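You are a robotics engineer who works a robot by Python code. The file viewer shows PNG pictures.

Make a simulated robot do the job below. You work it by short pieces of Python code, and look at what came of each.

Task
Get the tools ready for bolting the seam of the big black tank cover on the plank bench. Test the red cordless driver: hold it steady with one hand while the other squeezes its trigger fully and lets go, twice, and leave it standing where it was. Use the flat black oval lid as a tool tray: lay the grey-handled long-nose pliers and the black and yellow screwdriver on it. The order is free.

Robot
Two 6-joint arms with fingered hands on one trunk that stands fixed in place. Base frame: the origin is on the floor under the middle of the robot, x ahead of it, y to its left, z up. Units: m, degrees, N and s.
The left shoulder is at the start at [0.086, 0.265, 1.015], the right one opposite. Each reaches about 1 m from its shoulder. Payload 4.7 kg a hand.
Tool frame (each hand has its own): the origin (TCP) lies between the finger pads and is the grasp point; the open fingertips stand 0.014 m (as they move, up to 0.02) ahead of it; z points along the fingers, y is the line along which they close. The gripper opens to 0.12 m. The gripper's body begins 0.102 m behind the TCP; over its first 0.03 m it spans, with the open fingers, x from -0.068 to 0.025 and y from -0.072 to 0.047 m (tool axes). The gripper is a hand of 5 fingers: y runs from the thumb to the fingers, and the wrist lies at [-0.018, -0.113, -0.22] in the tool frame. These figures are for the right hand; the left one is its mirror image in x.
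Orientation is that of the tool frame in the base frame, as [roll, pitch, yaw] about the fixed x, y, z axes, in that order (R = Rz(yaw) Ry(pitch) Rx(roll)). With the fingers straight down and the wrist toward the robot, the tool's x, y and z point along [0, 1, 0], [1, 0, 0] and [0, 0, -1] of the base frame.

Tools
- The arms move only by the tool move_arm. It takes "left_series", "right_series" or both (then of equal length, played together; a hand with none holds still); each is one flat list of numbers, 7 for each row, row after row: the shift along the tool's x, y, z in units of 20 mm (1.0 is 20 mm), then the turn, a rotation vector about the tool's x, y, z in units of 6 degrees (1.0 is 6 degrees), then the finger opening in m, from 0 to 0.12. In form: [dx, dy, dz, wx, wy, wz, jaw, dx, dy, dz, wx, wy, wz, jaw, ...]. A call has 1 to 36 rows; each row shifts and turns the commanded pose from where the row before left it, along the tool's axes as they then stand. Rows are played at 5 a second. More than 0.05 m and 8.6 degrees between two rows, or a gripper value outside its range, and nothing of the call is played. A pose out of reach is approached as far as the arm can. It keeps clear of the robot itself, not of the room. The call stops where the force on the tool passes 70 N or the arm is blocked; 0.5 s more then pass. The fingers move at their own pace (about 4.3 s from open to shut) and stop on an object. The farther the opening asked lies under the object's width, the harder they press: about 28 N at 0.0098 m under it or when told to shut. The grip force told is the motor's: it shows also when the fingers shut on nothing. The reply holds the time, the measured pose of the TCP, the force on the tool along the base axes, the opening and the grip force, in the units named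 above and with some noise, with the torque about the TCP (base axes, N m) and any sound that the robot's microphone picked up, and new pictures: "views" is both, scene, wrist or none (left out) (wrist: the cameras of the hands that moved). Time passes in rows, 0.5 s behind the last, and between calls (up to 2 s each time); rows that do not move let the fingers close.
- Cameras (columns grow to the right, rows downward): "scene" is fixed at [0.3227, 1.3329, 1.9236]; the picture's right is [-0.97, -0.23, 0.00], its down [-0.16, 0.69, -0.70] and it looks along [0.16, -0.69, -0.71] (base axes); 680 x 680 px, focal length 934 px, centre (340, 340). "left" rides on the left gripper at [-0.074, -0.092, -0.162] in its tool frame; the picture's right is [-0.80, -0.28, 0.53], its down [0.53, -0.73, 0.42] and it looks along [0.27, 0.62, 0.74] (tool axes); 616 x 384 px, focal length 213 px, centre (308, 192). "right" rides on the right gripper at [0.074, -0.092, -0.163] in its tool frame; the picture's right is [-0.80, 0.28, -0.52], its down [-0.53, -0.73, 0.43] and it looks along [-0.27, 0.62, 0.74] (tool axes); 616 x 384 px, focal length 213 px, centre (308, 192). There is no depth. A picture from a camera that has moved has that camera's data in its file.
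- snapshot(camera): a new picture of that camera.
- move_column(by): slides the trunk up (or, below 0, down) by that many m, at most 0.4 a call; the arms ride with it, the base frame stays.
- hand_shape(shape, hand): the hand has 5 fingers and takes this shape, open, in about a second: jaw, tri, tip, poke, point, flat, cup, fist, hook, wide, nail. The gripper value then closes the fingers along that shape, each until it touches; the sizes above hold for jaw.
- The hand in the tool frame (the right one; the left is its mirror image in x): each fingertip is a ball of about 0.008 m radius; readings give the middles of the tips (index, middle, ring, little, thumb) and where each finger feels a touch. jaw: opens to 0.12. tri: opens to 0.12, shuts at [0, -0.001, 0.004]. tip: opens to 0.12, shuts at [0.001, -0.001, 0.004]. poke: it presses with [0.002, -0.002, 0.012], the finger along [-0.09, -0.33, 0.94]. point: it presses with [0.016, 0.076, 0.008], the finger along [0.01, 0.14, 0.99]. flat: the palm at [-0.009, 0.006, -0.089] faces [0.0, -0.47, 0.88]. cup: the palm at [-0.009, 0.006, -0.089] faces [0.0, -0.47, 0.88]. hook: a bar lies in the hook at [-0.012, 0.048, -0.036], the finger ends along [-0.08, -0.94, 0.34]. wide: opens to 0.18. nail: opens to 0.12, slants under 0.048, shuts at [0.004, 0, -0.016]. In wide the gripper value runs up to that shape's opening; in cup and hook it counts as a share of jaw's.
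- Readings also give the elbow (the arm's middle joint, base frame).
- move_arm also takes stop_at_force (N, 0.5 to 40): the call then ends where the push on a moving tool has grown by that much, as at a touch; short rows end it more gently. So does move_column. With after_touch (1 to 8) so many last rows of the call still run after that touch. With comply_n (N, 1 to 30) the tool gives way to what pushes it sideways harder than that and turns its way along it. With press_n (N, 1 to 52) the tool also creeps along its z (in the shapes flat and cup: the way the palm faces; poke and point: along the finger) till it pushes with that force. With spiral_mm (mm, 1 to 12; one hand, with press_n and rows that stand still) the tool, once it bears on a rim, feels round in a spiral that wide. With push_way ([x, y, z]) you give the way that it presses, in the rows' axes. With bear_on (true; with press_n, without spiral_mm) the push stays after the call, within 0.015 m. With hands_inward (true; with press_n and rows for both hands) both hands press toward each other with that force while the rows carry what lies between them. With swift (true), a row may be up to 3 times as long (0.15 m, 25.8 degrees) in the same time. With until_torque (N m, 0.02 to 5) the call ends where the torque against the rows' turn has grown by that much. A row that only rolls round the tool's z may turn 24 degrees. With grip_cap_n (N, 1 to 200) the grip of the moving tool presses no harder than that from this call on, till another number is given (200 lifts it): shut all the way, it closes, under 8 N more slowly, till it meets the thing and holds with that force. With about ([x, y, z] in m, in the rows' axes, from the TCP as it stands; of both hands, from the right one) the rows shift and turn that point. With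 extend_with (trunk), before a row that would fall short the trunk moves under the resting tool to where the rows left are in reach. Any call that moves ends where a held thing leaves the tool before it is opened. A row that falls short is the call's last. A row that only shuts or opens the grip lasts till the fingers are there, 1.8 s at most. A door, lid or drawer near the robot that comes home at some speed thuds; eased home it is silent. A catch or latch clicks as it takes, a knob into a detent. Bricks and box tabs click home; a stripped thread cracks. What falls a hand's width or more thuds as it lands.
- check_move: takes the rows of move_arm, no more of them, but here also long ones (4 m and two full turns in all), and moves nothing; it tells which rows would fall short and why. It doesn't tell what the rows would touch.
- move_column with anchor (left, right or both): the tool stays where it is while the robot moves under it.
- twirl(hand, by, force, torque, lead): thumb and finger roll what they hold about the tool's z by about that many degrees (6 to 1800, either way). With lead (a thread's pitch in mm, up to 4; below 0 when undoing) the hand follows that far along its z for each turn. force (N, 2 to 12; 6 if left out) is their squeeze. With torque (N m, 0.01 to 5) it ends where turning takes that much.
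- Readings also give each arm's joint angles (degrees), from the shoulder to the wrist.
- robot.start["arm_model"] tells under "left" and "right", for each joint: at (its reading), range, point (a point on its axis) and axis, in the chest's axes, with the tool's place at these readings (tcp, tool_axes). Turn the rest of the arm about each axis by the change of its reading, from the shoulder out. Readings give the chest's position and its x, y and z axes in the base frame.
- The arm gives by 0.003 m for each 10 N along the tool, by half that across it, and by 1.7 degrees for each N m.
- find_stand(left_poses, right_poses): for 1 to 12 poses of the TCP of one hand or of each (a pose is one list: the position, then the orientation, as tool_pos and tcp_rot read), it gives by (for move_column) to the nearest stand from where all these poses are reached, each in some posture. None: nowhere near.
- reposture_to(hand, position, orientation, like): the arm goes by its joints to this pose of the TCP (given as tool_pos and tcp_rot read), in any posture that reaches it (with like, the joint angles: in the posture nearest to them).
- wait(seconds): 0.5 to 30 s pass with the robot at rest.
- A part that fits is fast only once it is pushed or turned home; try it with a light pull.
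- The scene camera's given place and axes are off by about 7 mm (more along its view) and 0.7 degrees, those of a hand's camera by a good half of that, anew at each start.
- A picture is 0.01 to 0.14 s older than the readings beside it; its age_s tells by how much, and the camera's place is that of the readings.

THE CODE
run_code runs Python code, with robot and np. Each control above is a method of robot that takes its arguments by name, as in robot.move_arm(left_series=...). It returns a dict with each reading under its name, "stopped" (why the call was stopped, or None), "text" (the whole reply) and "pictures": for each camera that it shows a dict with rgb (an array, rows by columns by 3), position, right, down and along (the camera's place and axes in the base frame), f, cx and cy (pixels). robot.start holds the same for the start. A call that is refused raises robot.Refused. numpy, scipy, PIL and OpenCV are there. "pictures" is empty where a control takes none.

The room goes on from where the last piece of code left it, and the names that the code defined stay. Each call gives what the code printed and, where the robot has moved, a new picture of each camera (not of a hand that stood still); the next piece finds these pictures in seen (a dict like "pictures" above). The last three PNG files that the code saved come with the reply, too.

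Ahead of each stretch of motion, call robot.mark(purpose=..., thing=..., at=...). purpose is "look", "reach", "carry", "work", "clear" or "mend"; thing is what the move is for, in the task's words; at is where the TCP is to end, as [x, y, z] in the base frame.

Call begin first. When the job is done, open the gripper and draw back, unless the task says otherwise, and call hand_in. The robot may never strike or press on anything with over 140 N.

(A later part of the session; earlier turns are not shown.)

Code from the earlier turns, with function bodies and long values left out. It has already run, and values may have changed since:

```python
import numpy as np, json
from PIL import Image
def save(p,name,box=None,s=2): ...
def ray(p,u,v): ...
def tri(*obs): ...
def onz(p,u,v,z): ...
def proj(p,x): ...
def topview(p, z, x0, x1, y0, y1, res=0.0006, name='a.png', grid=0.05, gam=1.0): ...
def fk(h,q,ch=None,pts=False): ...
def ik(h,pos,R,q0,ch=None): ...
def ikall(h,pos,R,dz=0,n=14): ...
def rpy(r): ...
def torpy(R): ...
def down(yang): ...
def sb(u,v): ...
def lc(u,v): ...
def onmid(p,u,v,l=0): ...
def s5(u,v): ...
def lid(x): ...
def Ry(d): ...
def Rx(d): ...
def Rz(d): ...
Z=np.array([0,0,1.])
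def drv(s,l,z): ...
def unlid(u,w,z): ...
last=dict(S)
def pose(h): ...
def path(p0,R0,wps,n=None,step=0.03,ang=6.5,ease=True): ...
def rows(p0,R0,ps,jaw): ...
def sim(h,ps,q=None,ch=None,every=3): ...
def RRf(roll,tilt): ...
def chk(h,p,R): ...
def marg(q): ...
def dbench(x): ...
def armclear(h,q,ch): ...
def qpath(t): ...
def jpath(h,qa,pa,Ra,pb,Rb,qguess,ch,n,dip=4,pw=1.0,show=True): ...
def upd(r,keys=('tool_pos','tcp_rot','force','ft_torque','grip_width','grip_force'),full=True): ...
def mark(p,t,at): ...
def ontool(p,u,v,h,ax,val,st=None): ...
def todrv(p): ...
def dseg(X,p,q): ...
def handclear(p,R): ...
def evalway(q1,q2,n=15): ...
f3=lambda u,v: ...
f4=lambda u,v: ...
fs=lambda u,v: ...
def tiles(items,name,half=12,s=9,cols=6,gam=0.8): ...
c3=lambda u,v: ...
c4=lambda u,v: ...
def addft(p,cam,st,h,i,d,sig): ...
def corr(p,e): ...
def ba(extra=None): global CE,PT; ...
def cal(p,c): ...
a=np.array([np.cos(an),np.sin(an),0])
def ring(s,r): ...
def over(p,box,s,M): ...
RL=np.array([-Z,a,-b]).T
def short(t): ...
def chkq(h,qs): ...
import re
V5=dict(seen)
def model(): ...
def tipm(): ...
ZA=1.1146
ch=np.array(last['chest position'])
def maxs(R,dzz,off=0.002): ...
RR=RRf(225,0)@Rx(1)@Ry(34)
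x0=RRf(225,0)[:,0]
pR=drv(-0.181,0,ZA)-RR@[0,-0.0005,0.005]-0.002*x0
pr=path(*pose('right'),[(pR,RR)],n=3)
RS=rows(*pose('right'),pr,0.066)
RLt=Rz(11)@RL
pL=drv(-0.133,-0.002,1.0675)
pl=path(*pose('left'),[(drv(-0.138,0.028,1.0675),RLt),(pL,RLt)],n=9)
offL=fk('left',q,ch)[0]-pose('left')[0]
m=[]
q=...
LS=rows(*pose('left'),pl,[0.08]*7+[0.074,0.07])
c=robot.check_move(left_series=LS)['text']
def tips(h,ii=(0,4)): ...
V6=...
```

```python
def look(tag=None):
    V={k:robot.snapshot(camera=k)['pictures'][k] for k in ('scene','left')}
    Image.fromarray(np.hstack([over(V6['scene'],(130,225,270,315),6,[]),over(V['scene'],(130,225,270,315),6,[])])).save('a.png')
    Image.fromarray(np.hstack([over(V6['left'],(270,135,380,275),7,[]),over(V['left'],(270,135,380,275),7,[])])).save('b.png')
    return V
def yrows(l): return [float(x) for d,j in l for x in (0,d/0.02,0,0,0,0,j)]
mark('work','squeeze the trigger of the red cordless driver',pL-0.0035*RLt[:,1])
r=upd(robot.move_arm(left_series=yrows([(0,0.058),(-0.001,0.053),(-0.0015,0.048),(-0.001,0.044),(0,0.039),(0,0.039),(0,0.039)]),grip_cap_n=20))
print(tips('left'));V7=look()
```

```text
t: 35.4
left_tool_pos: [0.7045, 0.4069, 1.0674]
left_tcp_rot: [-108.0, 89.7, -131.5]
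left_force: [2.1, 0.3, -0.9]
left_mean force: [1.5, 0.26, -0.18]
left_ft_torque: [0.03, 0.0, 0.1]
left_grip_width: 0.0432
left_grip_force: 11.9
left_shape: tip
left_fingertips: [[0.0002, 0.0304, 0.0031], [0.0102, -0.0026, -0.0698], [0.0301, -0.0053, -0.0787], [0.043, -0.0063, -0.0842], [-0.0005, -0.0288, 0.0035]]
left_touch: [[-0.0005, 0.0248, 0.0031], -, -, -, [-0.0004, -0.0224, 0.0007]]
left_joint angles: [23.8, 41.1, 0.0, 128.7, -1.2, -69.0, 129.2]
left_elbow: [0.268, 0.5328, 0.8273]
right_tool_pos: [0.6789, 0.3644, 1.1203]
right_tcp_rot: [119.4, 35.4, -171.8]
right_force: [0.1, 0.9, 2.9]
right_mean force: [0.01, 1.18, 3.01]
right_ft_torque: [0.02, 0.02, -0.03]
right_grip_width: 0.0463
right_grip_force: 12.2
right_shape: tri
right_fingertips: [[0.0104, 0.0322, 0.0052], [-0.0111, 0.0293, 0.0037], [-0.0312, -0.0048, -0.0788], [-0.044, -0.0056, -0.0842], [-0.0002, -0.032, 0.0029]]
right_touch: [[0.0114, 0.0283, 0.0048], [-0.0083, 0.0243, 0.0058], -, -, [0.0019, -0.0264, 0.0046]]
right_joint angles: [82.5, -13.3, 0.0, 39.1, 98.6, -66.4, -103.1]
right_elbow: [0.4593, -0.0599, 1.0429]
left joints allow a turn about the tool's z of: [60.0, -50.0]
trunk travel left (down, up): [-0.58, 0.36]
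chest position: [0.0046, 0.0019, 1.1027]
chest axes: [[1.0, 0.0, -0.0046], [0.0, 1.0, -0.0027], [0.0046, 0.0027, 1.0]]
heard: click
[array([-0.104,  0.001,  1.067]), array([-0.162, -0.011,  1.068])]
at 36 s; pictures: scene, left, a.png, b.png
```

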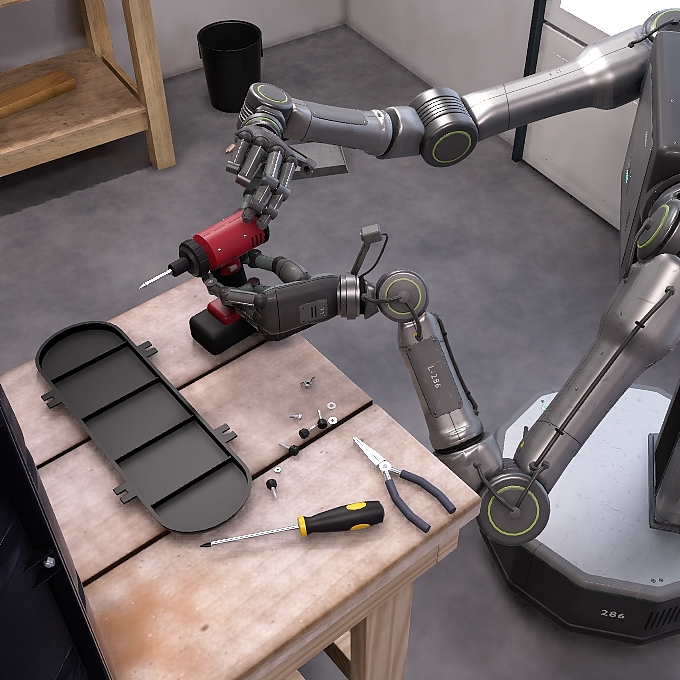

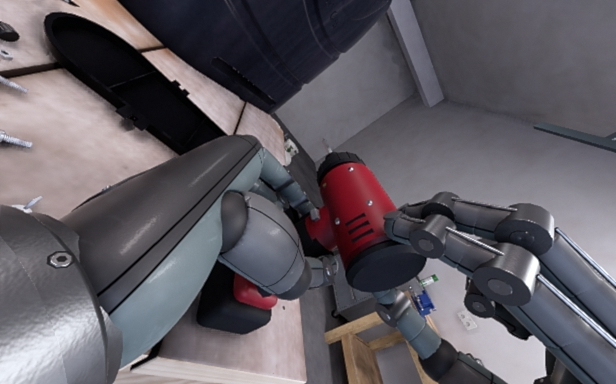

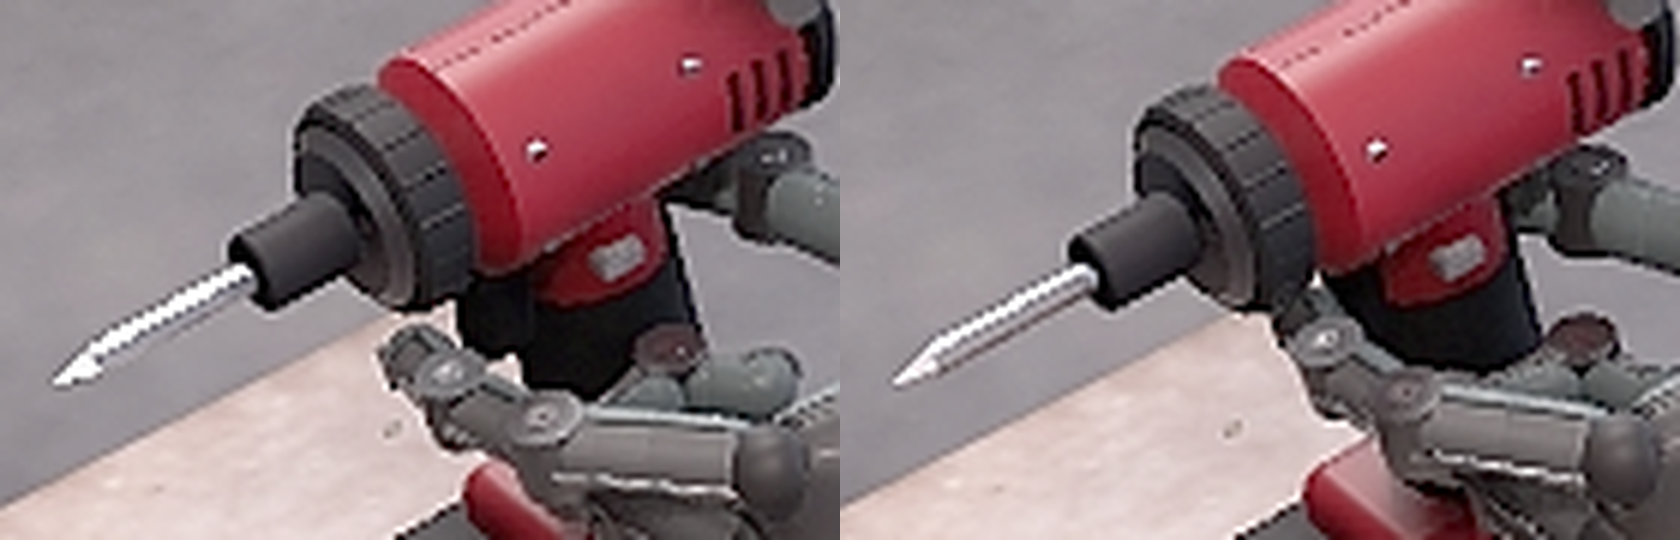

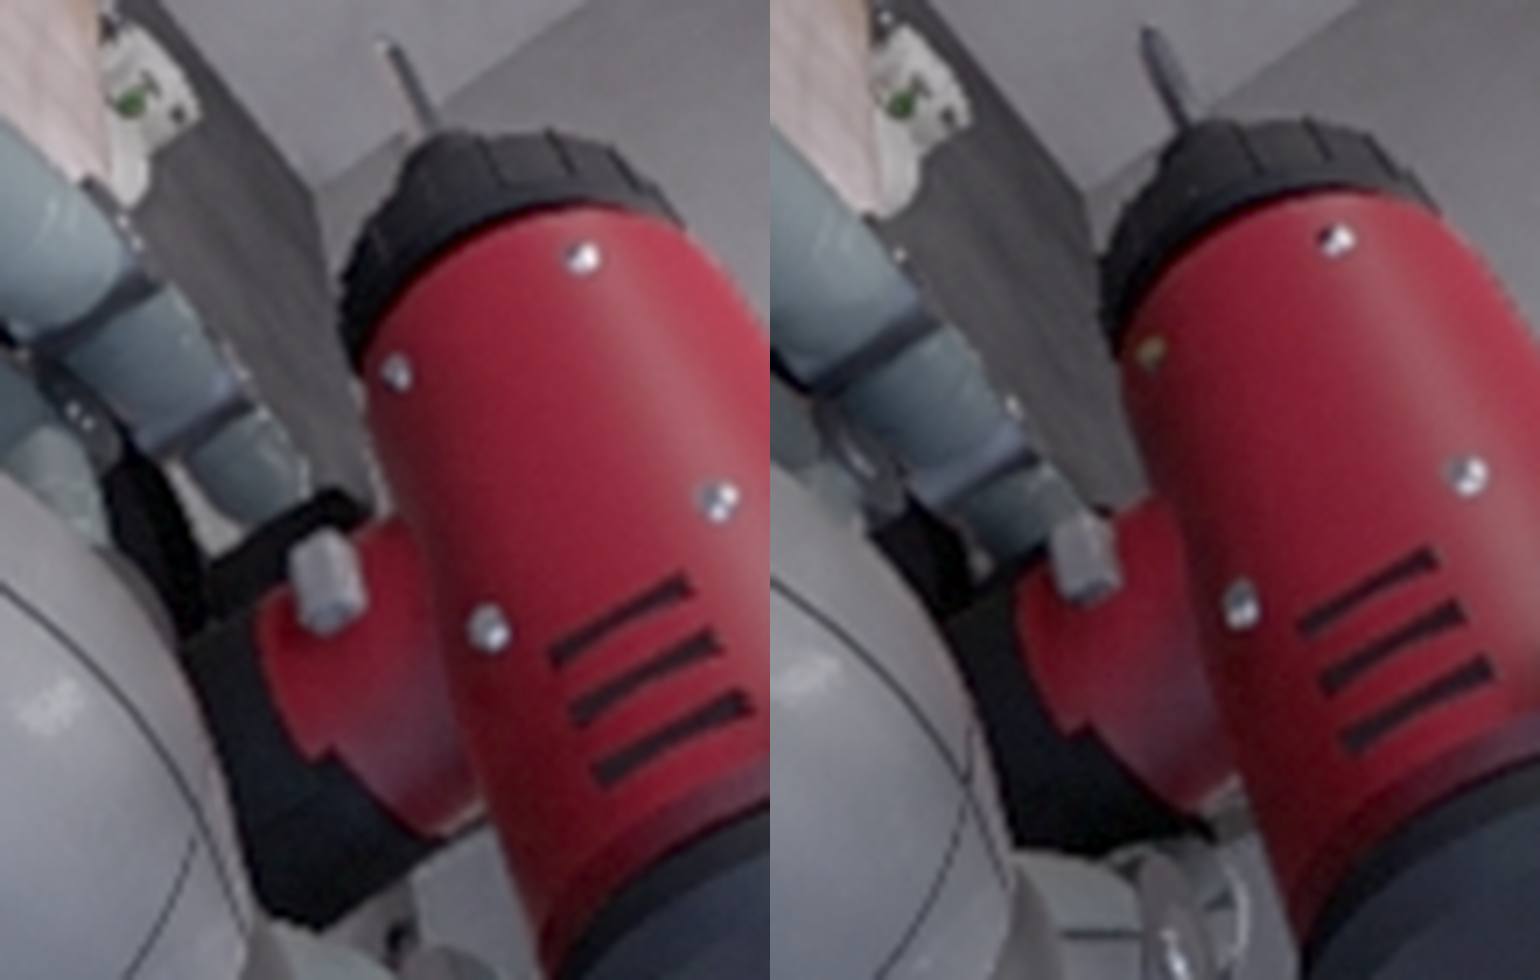

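```python
def brief(r):
    last.update(r);print({k:r[k] for k in r if k in('stopped','heard','t') or any(k.endswith(x) for x in ('force','grip_width','touch','tool_pos'))});return r
r=brief(robot.move_arm(left_series=yrows([(-0.0005,0.034),(0,0.034),(0,0.034)]),grip_cap_n=20))
print(tips('left'),r['left_fingertips']);V8=look()
```

```text
{'stopped': None, 't': 39.0, 'left_tool_pos': [0.7045, 0.4065, 1.0673], 'left_force': [2.5, 0.9, -1.3], 'left_mean force': [2.79, 0.42, -0.12], 'left_grip_width': 0.0427, 'left_grip_force': 20.6, 'left_touch': [[-0.001, 0.0249, 0.0037], None, None, None, [0.0, -0.0218, 0.0019]], 'right_tool_pos': [0.6788, 0.3643, 1.1203], 'right_force': [-0.7, -0.1, 2.1], 'right_mean force': [-0.32, 0.78, 2.29], 'right_grip_width': 0.0463, 'right_grip_force': 12.3, 'right_touch': [[0.0119, 0.0276, 0.0041], [-0.0078, 0.024, 0.0062], None, None, [0.0021, -0.0259, 0.0039]]}
[array([-0.104, -0.   ,  1.068]), array([-0.162, -0.01 ,  1.067])] [[-0.0014, 0.03, 0.0043], [0.0102, -0.0026, -0.0698], [0.0301, -0.0053, -0.0787], [0.043, -0.0063, -0.0842], [0.0004, -0.0281, 0.0031]]
at 40 s; pictures: scene, a.png, b.png
```

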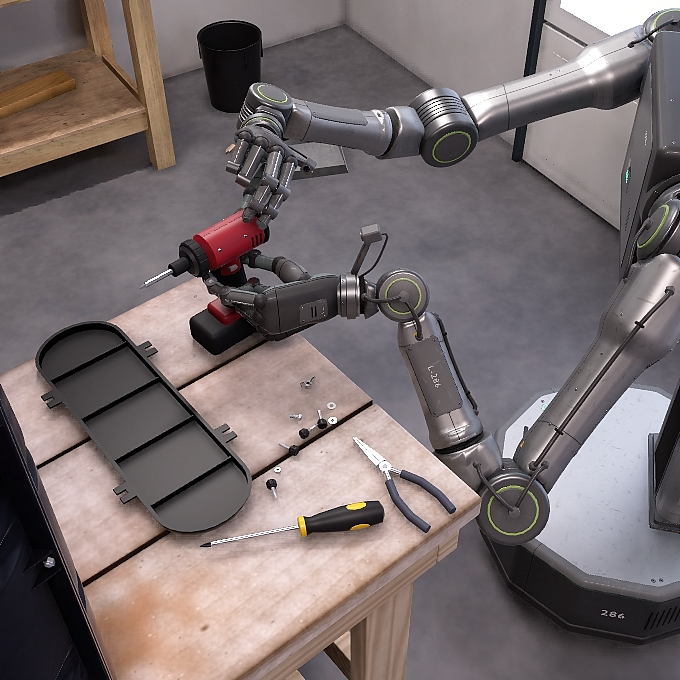

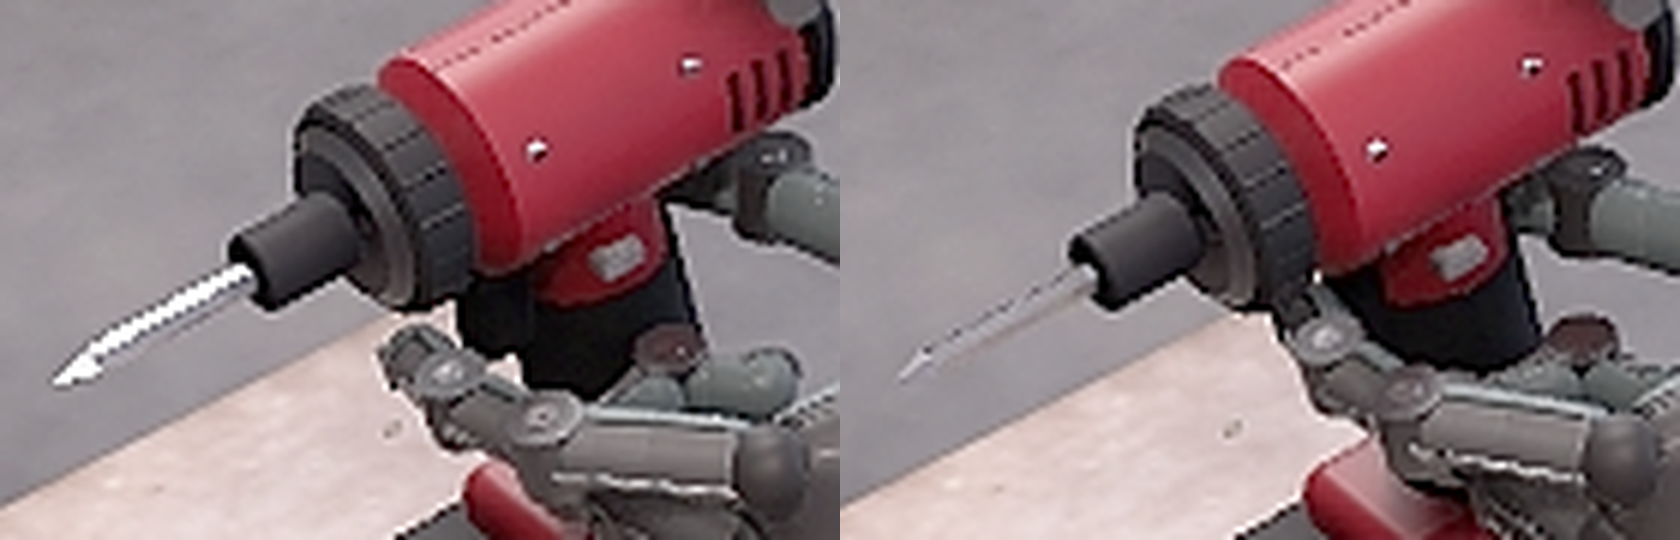

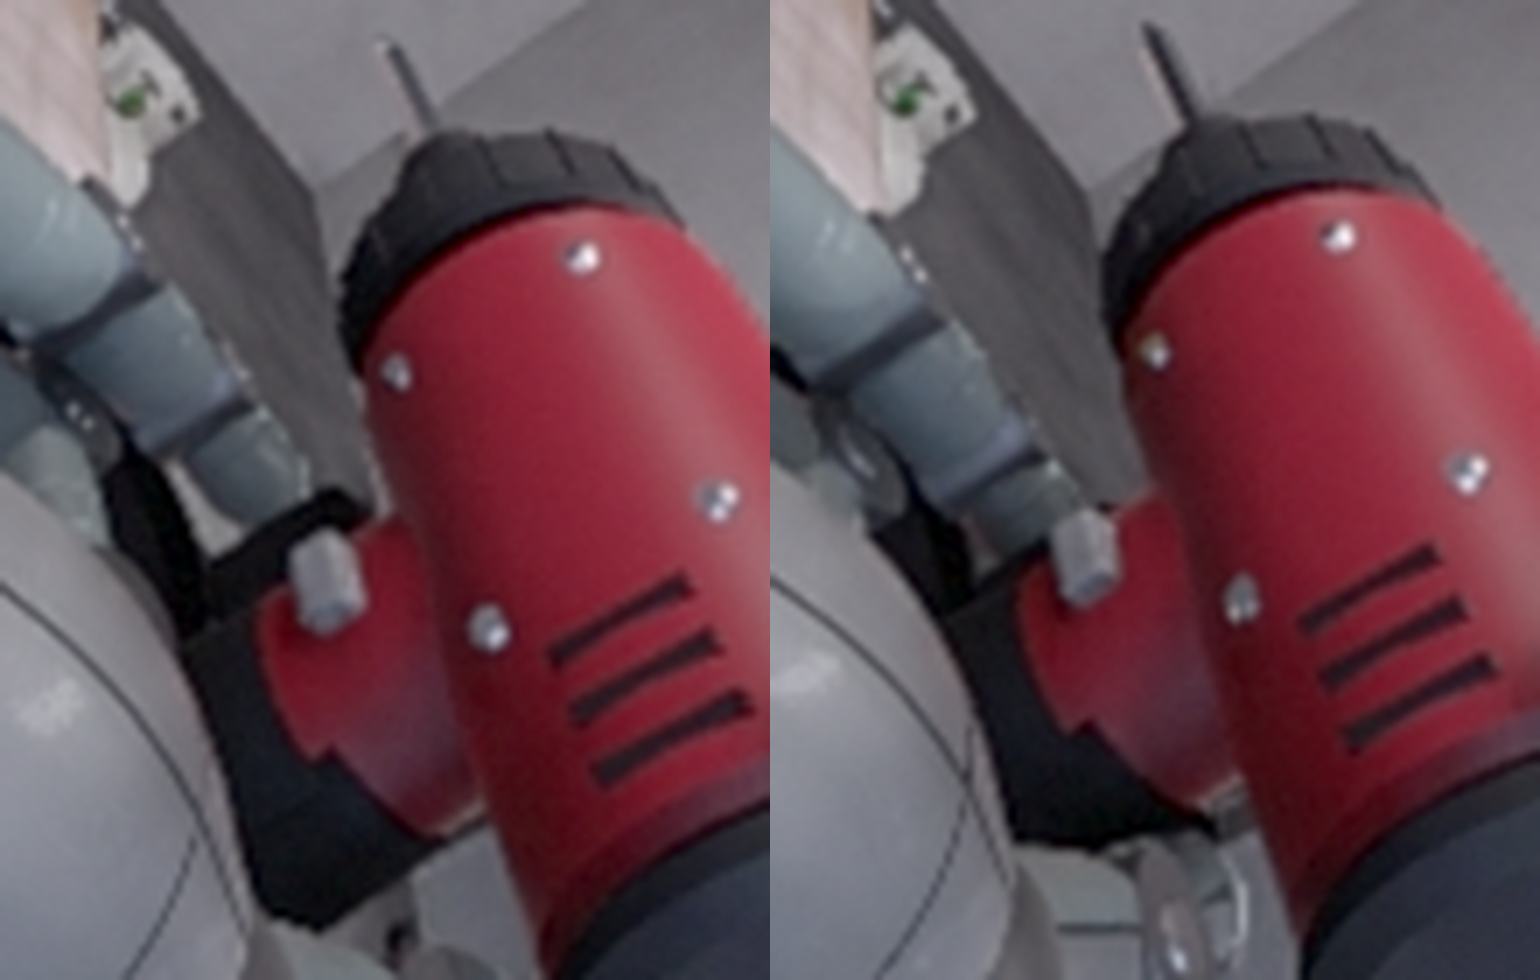

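```python
mark('work','let go of the trigger of the red cordless driver',pL)
REL=[(0.0005,0.042),(0.001,0.047),(0.0015,0.052),(0.001,0.058),(0,0.064),(0,0.066)]
r=brief(robot.move_arm(left_series=yrows(REL)))
print(tips('left'));V9=look()
```

```text
{'stopped': None, 't': 42.2, 'left_tool_pos': [0.7064, 0.4076, 1.0673], 'left_force': [0.1, 0.3, 0.2], 'left_mean force': [0.05, -0.04, -0.09], 'left_grip_width': 0.0647, 'left_grip_force': 0.0, 'right_tool_pos': [0.6787, 0.3644, 1.1204], 'right_force': [0.5, 1.3, 2.3], 'right_mean force': [0.49, 0.77, 1.86], 'right_grip_width': 0.0463, 'right_grip_force': 12.2, 'right_touch': [[0.0123, 0.028, 0.0042], [-0.0076, 0.0242, 0.0062], None, None, [0.0015, -0.0262, 0.0041]]}
[array([-0.092, -0.   ,  1.068]), array([-0.174, -0.014,  1.067])]
at 42 s; pictures: scene, left, a.png, b.png
```

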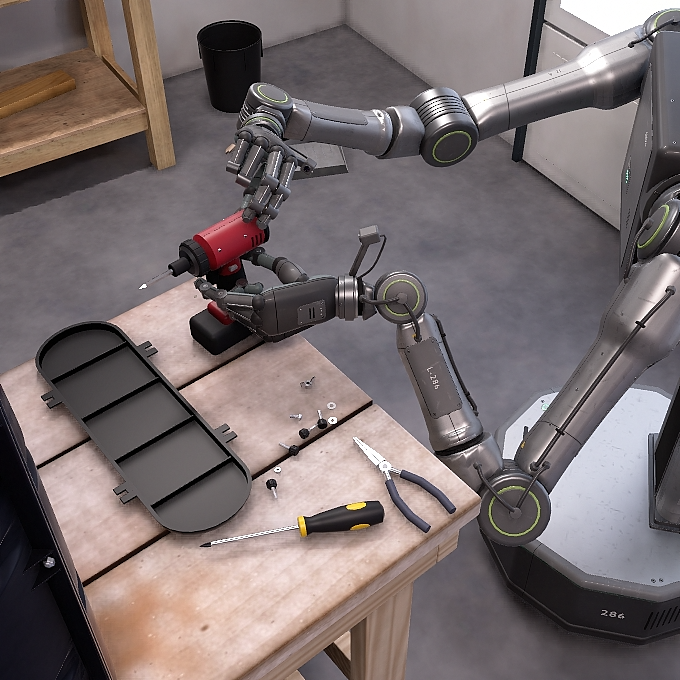

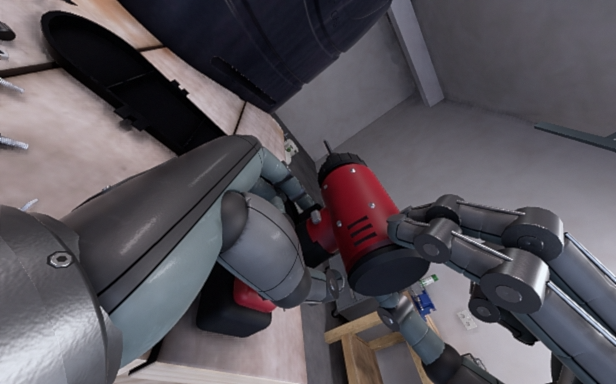

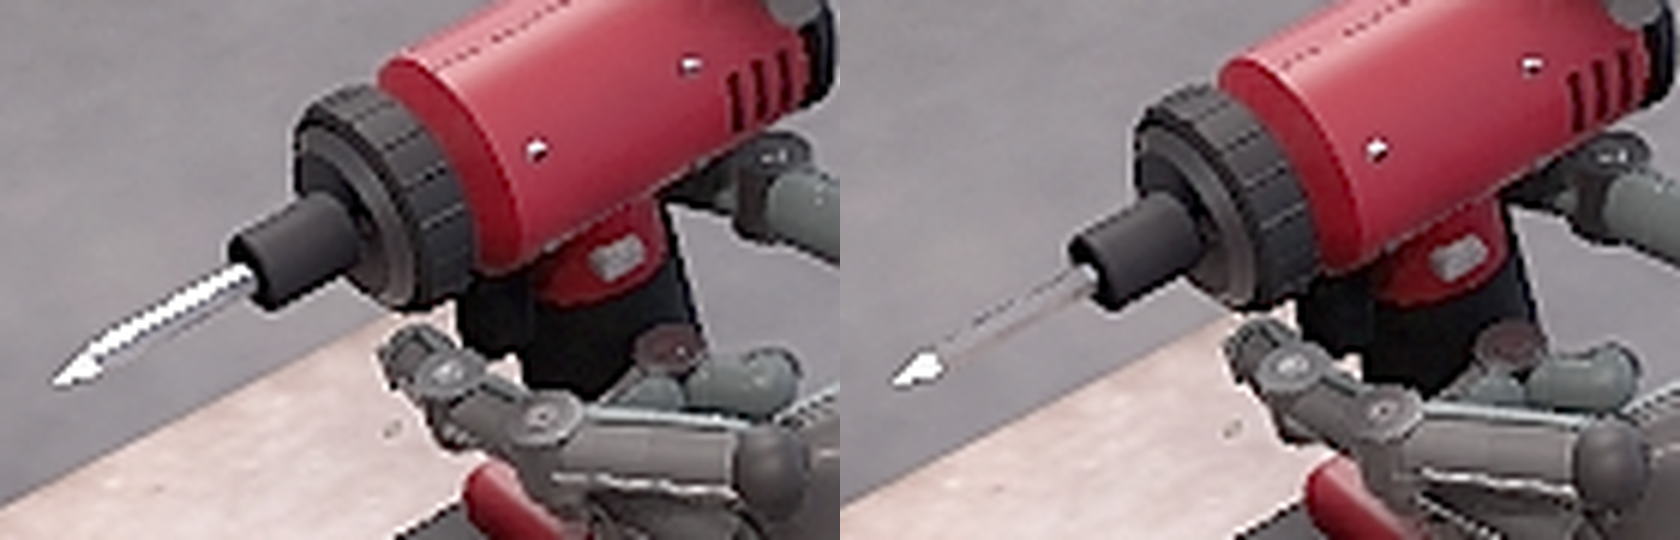

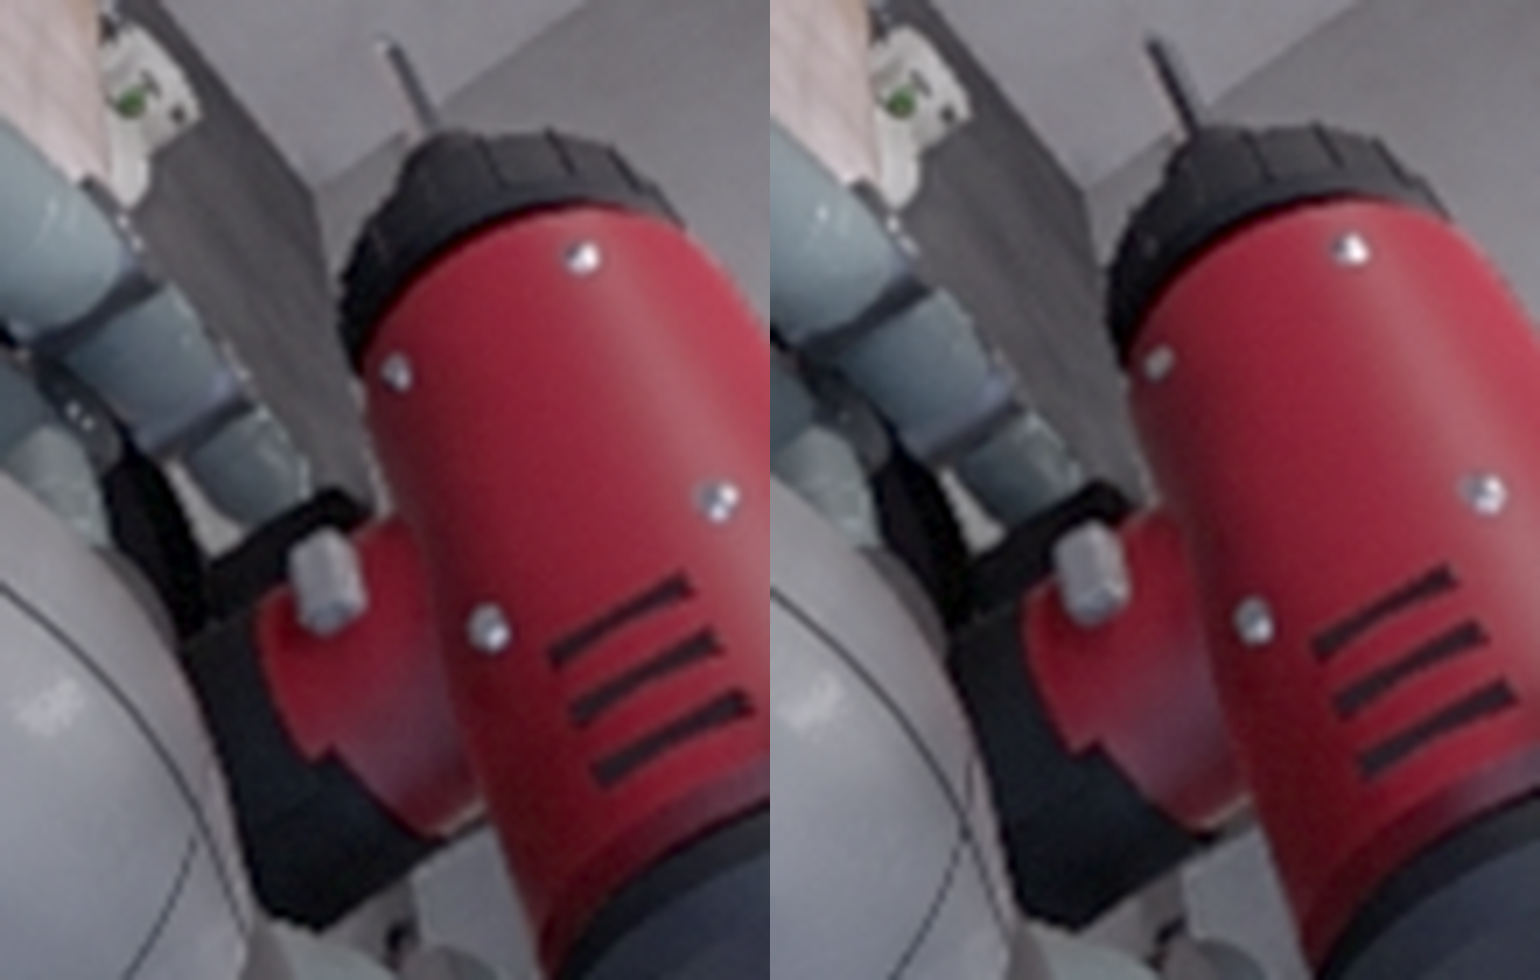

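```python
mark('work','squeeze the trigger of the red cordless driver',pL-0.0035*RLt[:,1])
r=brief(robot.move_arm(left_series=yrows([(0,0.058),(-0.0005,0.053),(-0.001,0.048),(-0.001,0.043),(0,0.038),(0,0.034),(0,0.034),(0,0.034)]),grip_cap_n=20))
print(tips('left'));V10=look()
if r['left_grip_width']<0.0437 and r['left_grip_force']>15:
    mark('work','let go of the trigger of the red cordless driver',pL)
    r=brief(robot.move_arm(left_series=yrows([(0,0.042),(0.001,0.047),(0.0015,0.052),(0.001,0.058),(0,0.064),(0,0.07),(0,0.076)])))
    print(tips('left'))
```

```text
{'stopped': None, 't': 44.6, 'left_tool_pos': [0.7048, 0.4058, 1.067], 'left_force': [2.9, -0.3, 0.1], 'left_mean force': [2.7, -0.05, 0.0], 'left_grip_width': 0.0401, 'left_grip_force': 18.1, 'left_touch': [[0.0001, 0.024, 0.0044], None, None, None, [-0.0002, -0.022, 0.0007]], 'right_tool_pos': [0.6788, 0.3644, 1.1203], 'right_force': [-0.4, 0.7, 2.1], 'right_mean force': [-0.49, 1.2, 2.54], 'right_grip_width': 0.0463, 'right_grip_force': 12.6, 'right_touch': [[0.0118, 0.0275, 0.004], [-0.008, 0.0241, 0.0058], None, None, [0.002, -0.026, 0.0044]], 'heard': 'click'}
[array([-0.106, -0.002,  1.067]), array([-0.163, -0.011,  1.067])]
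{'stopped': None, 't': 47.8, 'left_tool_pos': [0.7057, 0.4092, 1.0683], 'left_force': [0.2, 0.2, 0.7], 'left_mean force': [-0.11, 0.14, 0.13], 'left_grip_width': 0.074, 'left_grip_force': 0.0, 'right_tool_pos': [0.6787, 0.3642, 1.1203], 'right_force': [0.6, 1.0, 2.8], 'right_mean force': [0.58, 0.91, 2.1], 'right_grip_width': 0.0464, 'right_grip_force': 11.6, 'right_touch': [[0.0112, 0.0277, 0.0044], [-0.007, 0.0252, 0.007], None, None, [0.0025, -0.0264, 0.004]]}
[array([-0.085,  0.003,  1.068]), array([-0.177, -0.013,  1.068])]
at 48 s; pictures: scene, left, a.png, b.png
```

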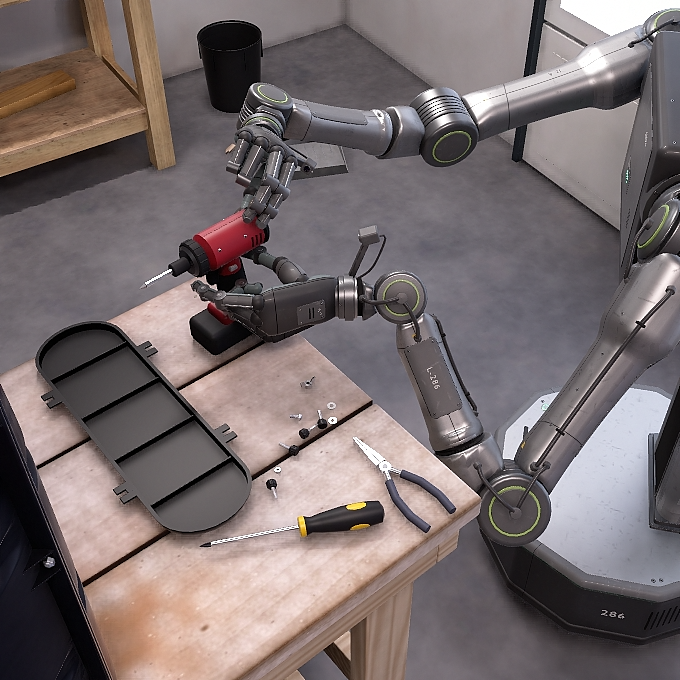

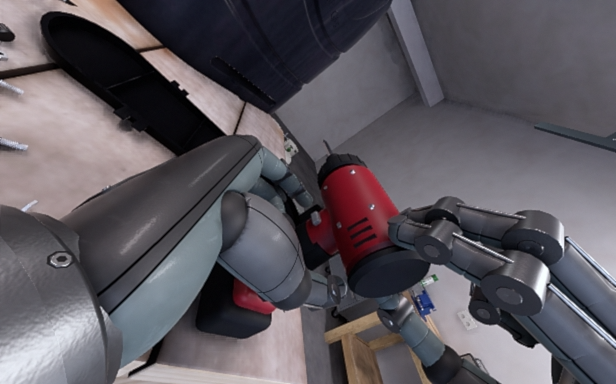

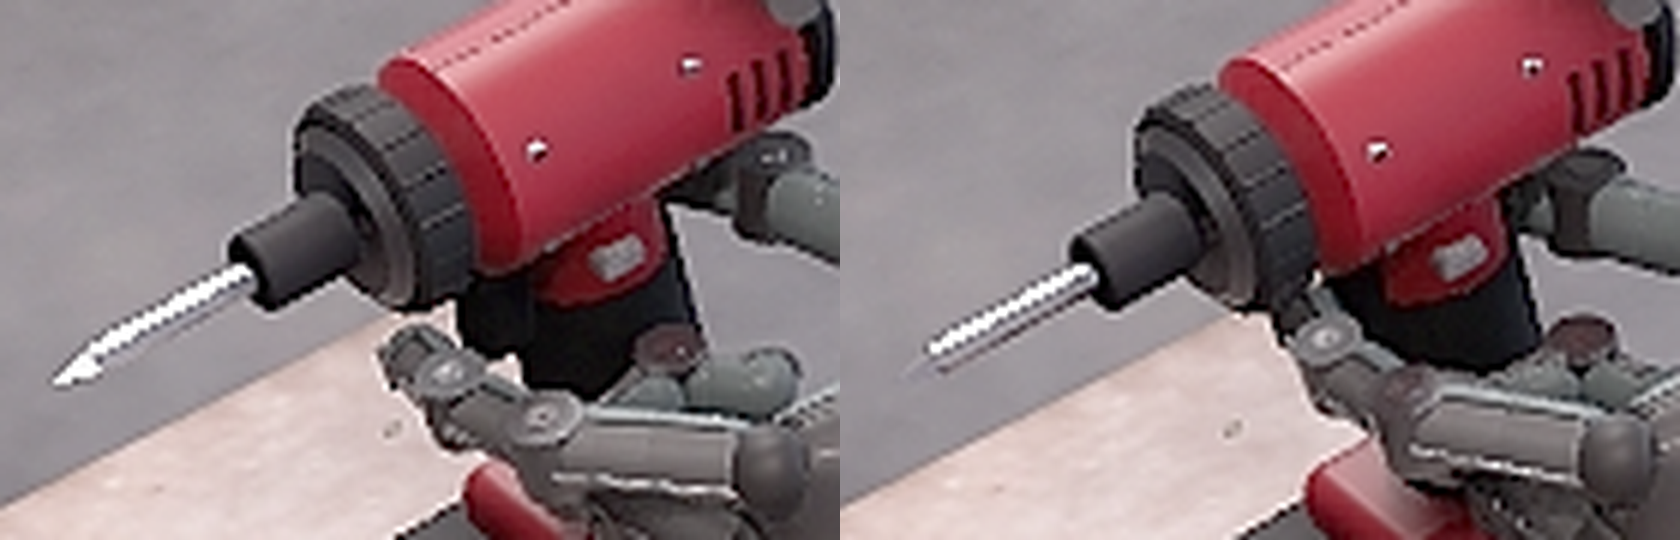

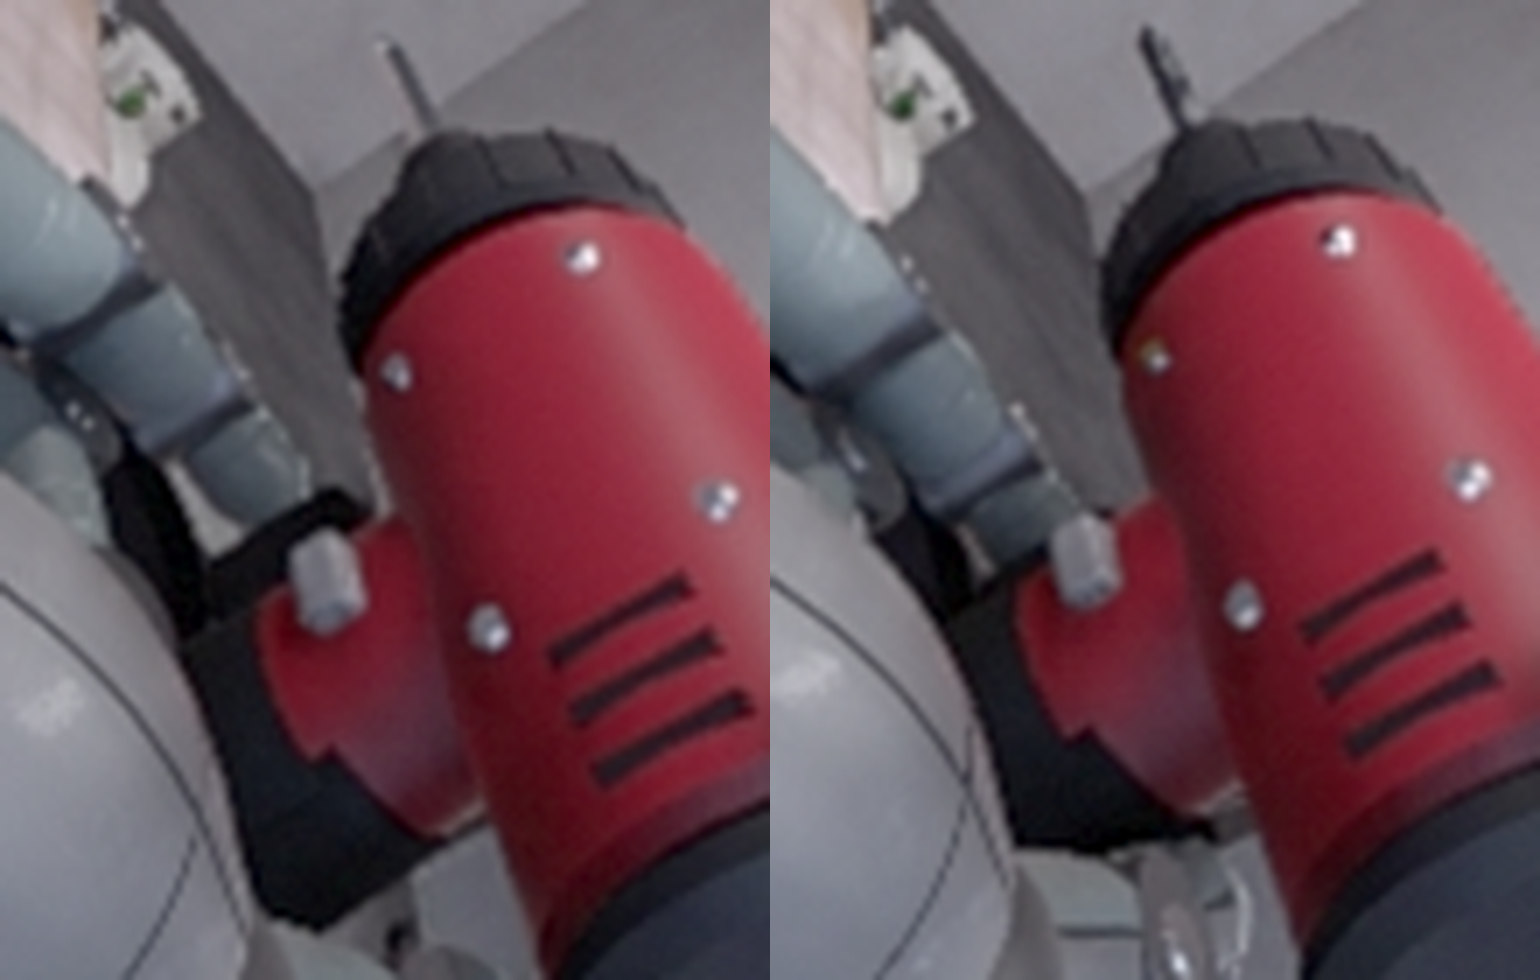

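```python
pl=path(*pose('left'),[(drv(-0.139,0.028,1.0675),RLt),(drv(-0.152,0.085,1.068),RLt)],n=11)
pn,Rn=pose('right')
pr=[(pn,Rn)]*6+path(pn,Rn,[(pn-0.06*Rn[:,2],Rn)],n=5)
q=np.array(last['left_joint angles']);m=[]
for p_,R_ in pl:
    q,e=ik('left',p_+offL,R_,q,ch);m.append(armclear('left',q,ch)[1])
print(np.array(m),q.round(0))
LS=rows(*pose('left'),pl,0.08);RS=rows(pn,Rn,pr,[0.042]*3+[0.052,0.062,0.072]+[0.078]*5)
c=robot.check_move(left_series=LS,right_series=RS)['text'];print(c)
if c.startswith('every') and min(m)>0.062:
    mark('clear','red cordless driver',pl[-1][0])
    r=upd(robot.move_arm(left_series=LS,right_series=RS))
```

```text
[0.071 0.069 0.067 0.065 0.064 0.065 0.067 0.07  0.072 0.075 0.076] [ 12.  59.   0. 139.   1. -69. 147.]
every row is in reach
left fingertips at the last pose, as now bent (base frame): [[0.645, 0.483, 1.067], [0.57, 0.46, 1.057], [0.559, 0.46, 1.037], [0.551, 0.462, 1.023], [0.607, 0.397, 1.067]]
right fingertips at the last pose, as now bent (base frame): [[0.643, 0.327, 1.16], [0.66, 0.328, 1.169], [0.683, 0.241, 1.189], [0.694, 0.236, 1.199], [0.687, 0.299, 1.12]]
t: 50.6
left_tool_pos: [0.6229, 0.4421, 1.0668]
left_tcp_rot: [68.4, 89.8, 44.7]
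left_force: [0.7, -0.8, -0.5]
left_ft_torque: [-0.01, 0.0, -0.01]
left_grip_width: 0.0775
left_grip_force: 0.1
left_shape: tip
left_fingertips: [[0.0002, 0.0476, 0.0045], [0.0098, -0.0039, -0.0555], [0.0302, -0.0079, -0.0657], [0.0445, -0.0095, -0.0746], [0.0, -0.0487, 0.0029]]
left_joint angles: [11.5, 58.8, 0.0, 138.7, 0.2, -68.5, 147.2]
left_elbow: [0.1682, 0.6274, 0.8965]
right_tool_pos: [0.6668, 0.3085, 1.1437]
right_tcp_rot: [119.5, 35.5, -171.8]
right_force: [-0.1, 0.2, 0.1]
right_ft_torque: [-0.02, 0.0, -0.03]
right_grip_width: 0.0784
right_grip_force: 0.1
right_shape: tri
right_fingertips: [[0.0102, 0.0483, 0.005], [-0.0097, 0.0462, 0.0053], [-0.0305, -0.008, -0.0657], [-0.0426, -0.0105, -0.0736], [-0.0002, -0.0492, 0.0033]]
right_joint angles: [76.0, -10.5, 0.0, 56.0, 93.8, -69.5, -90.6]
right_elbow: [0.4666, -0.0878, 1.0039]
left joints allow a turn about the tool's z of: [80.0, -30.0]
right joints allow a turn about the tool's z of: [20.0, -50.0]
trunk travel left (down, up): [-0.58, 0.36]
chest position: [0.0041, 0.0019, 1.1027]
chest axes: [[1.0, 0.0, -0.0041], [0.0, 1.0, -0.0027], [0.0041, 0.0027, 1.0]]
at 51 s; pictures: scene, right, left
```

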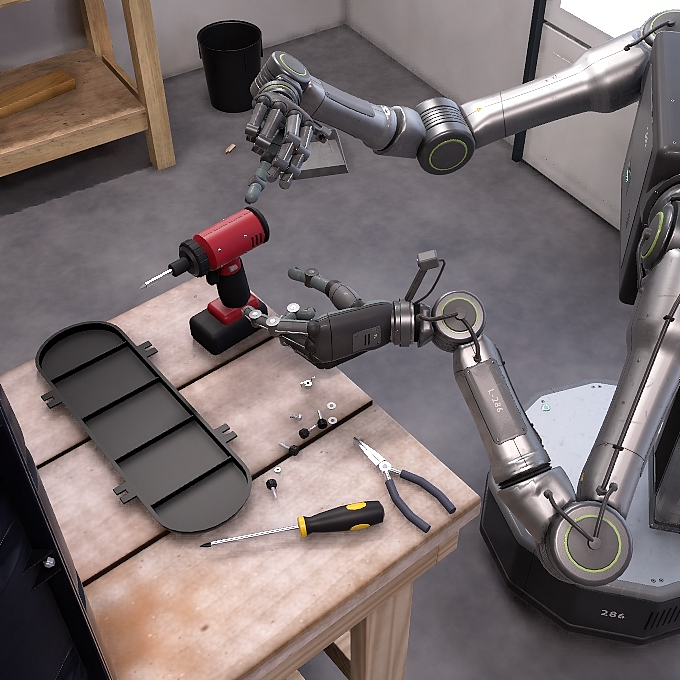

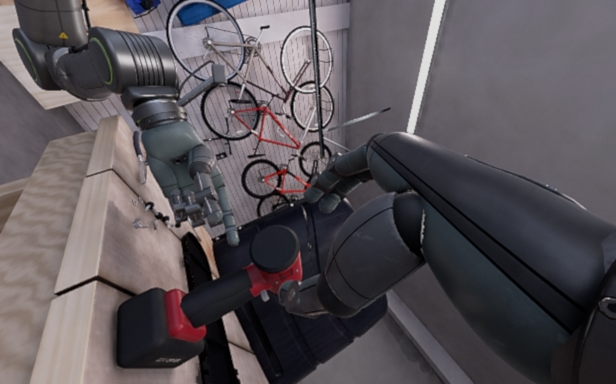

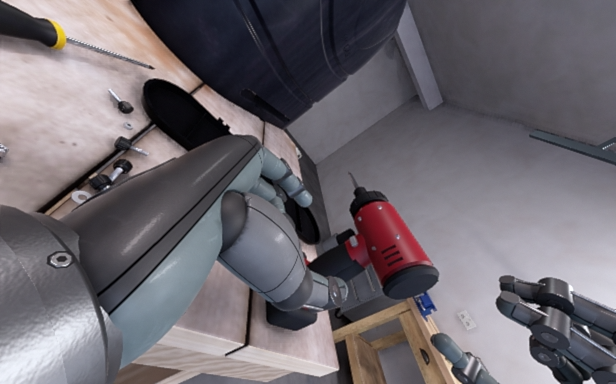

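```python
V11=dict(seen);ch=np.array(last['chest position']);scc=cal(V11['scene'],'scene');l11=cal(V11['left'],'left');l5=cal(V5['left'],'left');ZB=0.9493
print('tip',tri((scc,199.5,546.5),(l11,155.5,68.5),(l5,145.5,61.5)),'nut',tri((scc,277.8,469.5),(l11,128.5,126),(l5,114.5,117)),'washer',tri((scc,332.6,420.5),(l5,58.5,190)))
sd_b=onz(scc,382.5,511.3,ZB+0.018);sd_c=onz(scc,302.5,526.3,ZB+0.015);sd_t=PT['sdtip'];print(sd_b,sd_c,sd_t,np.degrees(np.arctan2(*(sd_t-sd_b)[1::-1])),np.linalg.norm(sd_t-sd_b))
p4=lambda u,v:onz(scc,170+u/4,350+v/4,ZB+0.006)
for nm,uv in [('tip',(736,351)),('joint',(860,468)),('h1 end',(1030,715)),('h2 end',(1132,642)),('h1 mid',(940,645)),('h2 mid',(1065,570)),('h1 s',(875,522)),('h2 s',(925,495))]: print(nm,p4(*uv))
tabs=np.array([onz(scc,*s5(*uv),0.9635) for uv in [(643,203),(692,257),(105,483),(153,538),(1030,617),(1087,677),(463,950),(519,1015)]])
C=tabs.mean(0);U=tabs[:4].mean(0)-tabs[4:].mean(0);U/=np.linalg.norm(U);W=np.cross(Z,U);print(C,U,np.degrees(np.arctan2(U[1],U[0])),'bit',lid(drv(0,0,ZA)))
for uv in [(158,402),(533,206),(312,596),(695,383),(473,803),(868,573),(655,1027),(1055,781)]: print('rib',lid(onz(scc,*s5(*uv),0.9615)),end=' ')
topview(scc,ZB+0.008,0.3,0.66,0.52,0.82,0.0003,'a.png',0.02)
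save(l11,'b.png',(0,0,260,200),5)
```

```text
tip (array([0.6251, 0.7812, 0.9621]), [0.0011, 0.0007, 0.0009]) nut (array([0.5669, 0.6448, 0.9525]), [0.001, 0.0015, 0.0014]) washer (array([0.5172, 0.5483, 0.9507]), [0.0007, 0.0007])
[0.4229 0.6885 0.9673] [0.5132 0.7284 0.9643] [0.6259 0.7802 0.9611] 24.319008456560976 0.22287229852226112
tip [0.4827 0.5746 0.9553]
joint [0.4338 0.613  0.9553]
h1 end [0.3661 0.6935 0.9553]
h2 end [0.3396 0.6606 0.9553]
h1 mid [0.3971 0.6743 0.9553]
h2 mid [0.3637 0.6383 0.9553]
h1 s [0.4252 0.6329 0.9553]
h2 s [0.4116 0.6191 0.9553]
[0.7731 0.606  0.9635] [ 0.7823 -0.6229  0.    ] -38.52768736768519 bit [ 0.0599 -0.0646  1.1146]
rib [0.1333 0.0597 0.9615] rib [ 0.135  -0.06    0.9615] rib [0.0427 0.0597 0.9615] rib [ 0.0449 -0.0602  0.9615] rib [-0.0462  0.0603  0.9615] rib [-0.0447 -0.0603  0.9615] rib [-0.1359  0.0596  0.9615] rib [-0.1349 -0.0599  0.9615]
at 51 s; pictures: a.png, b.png
```

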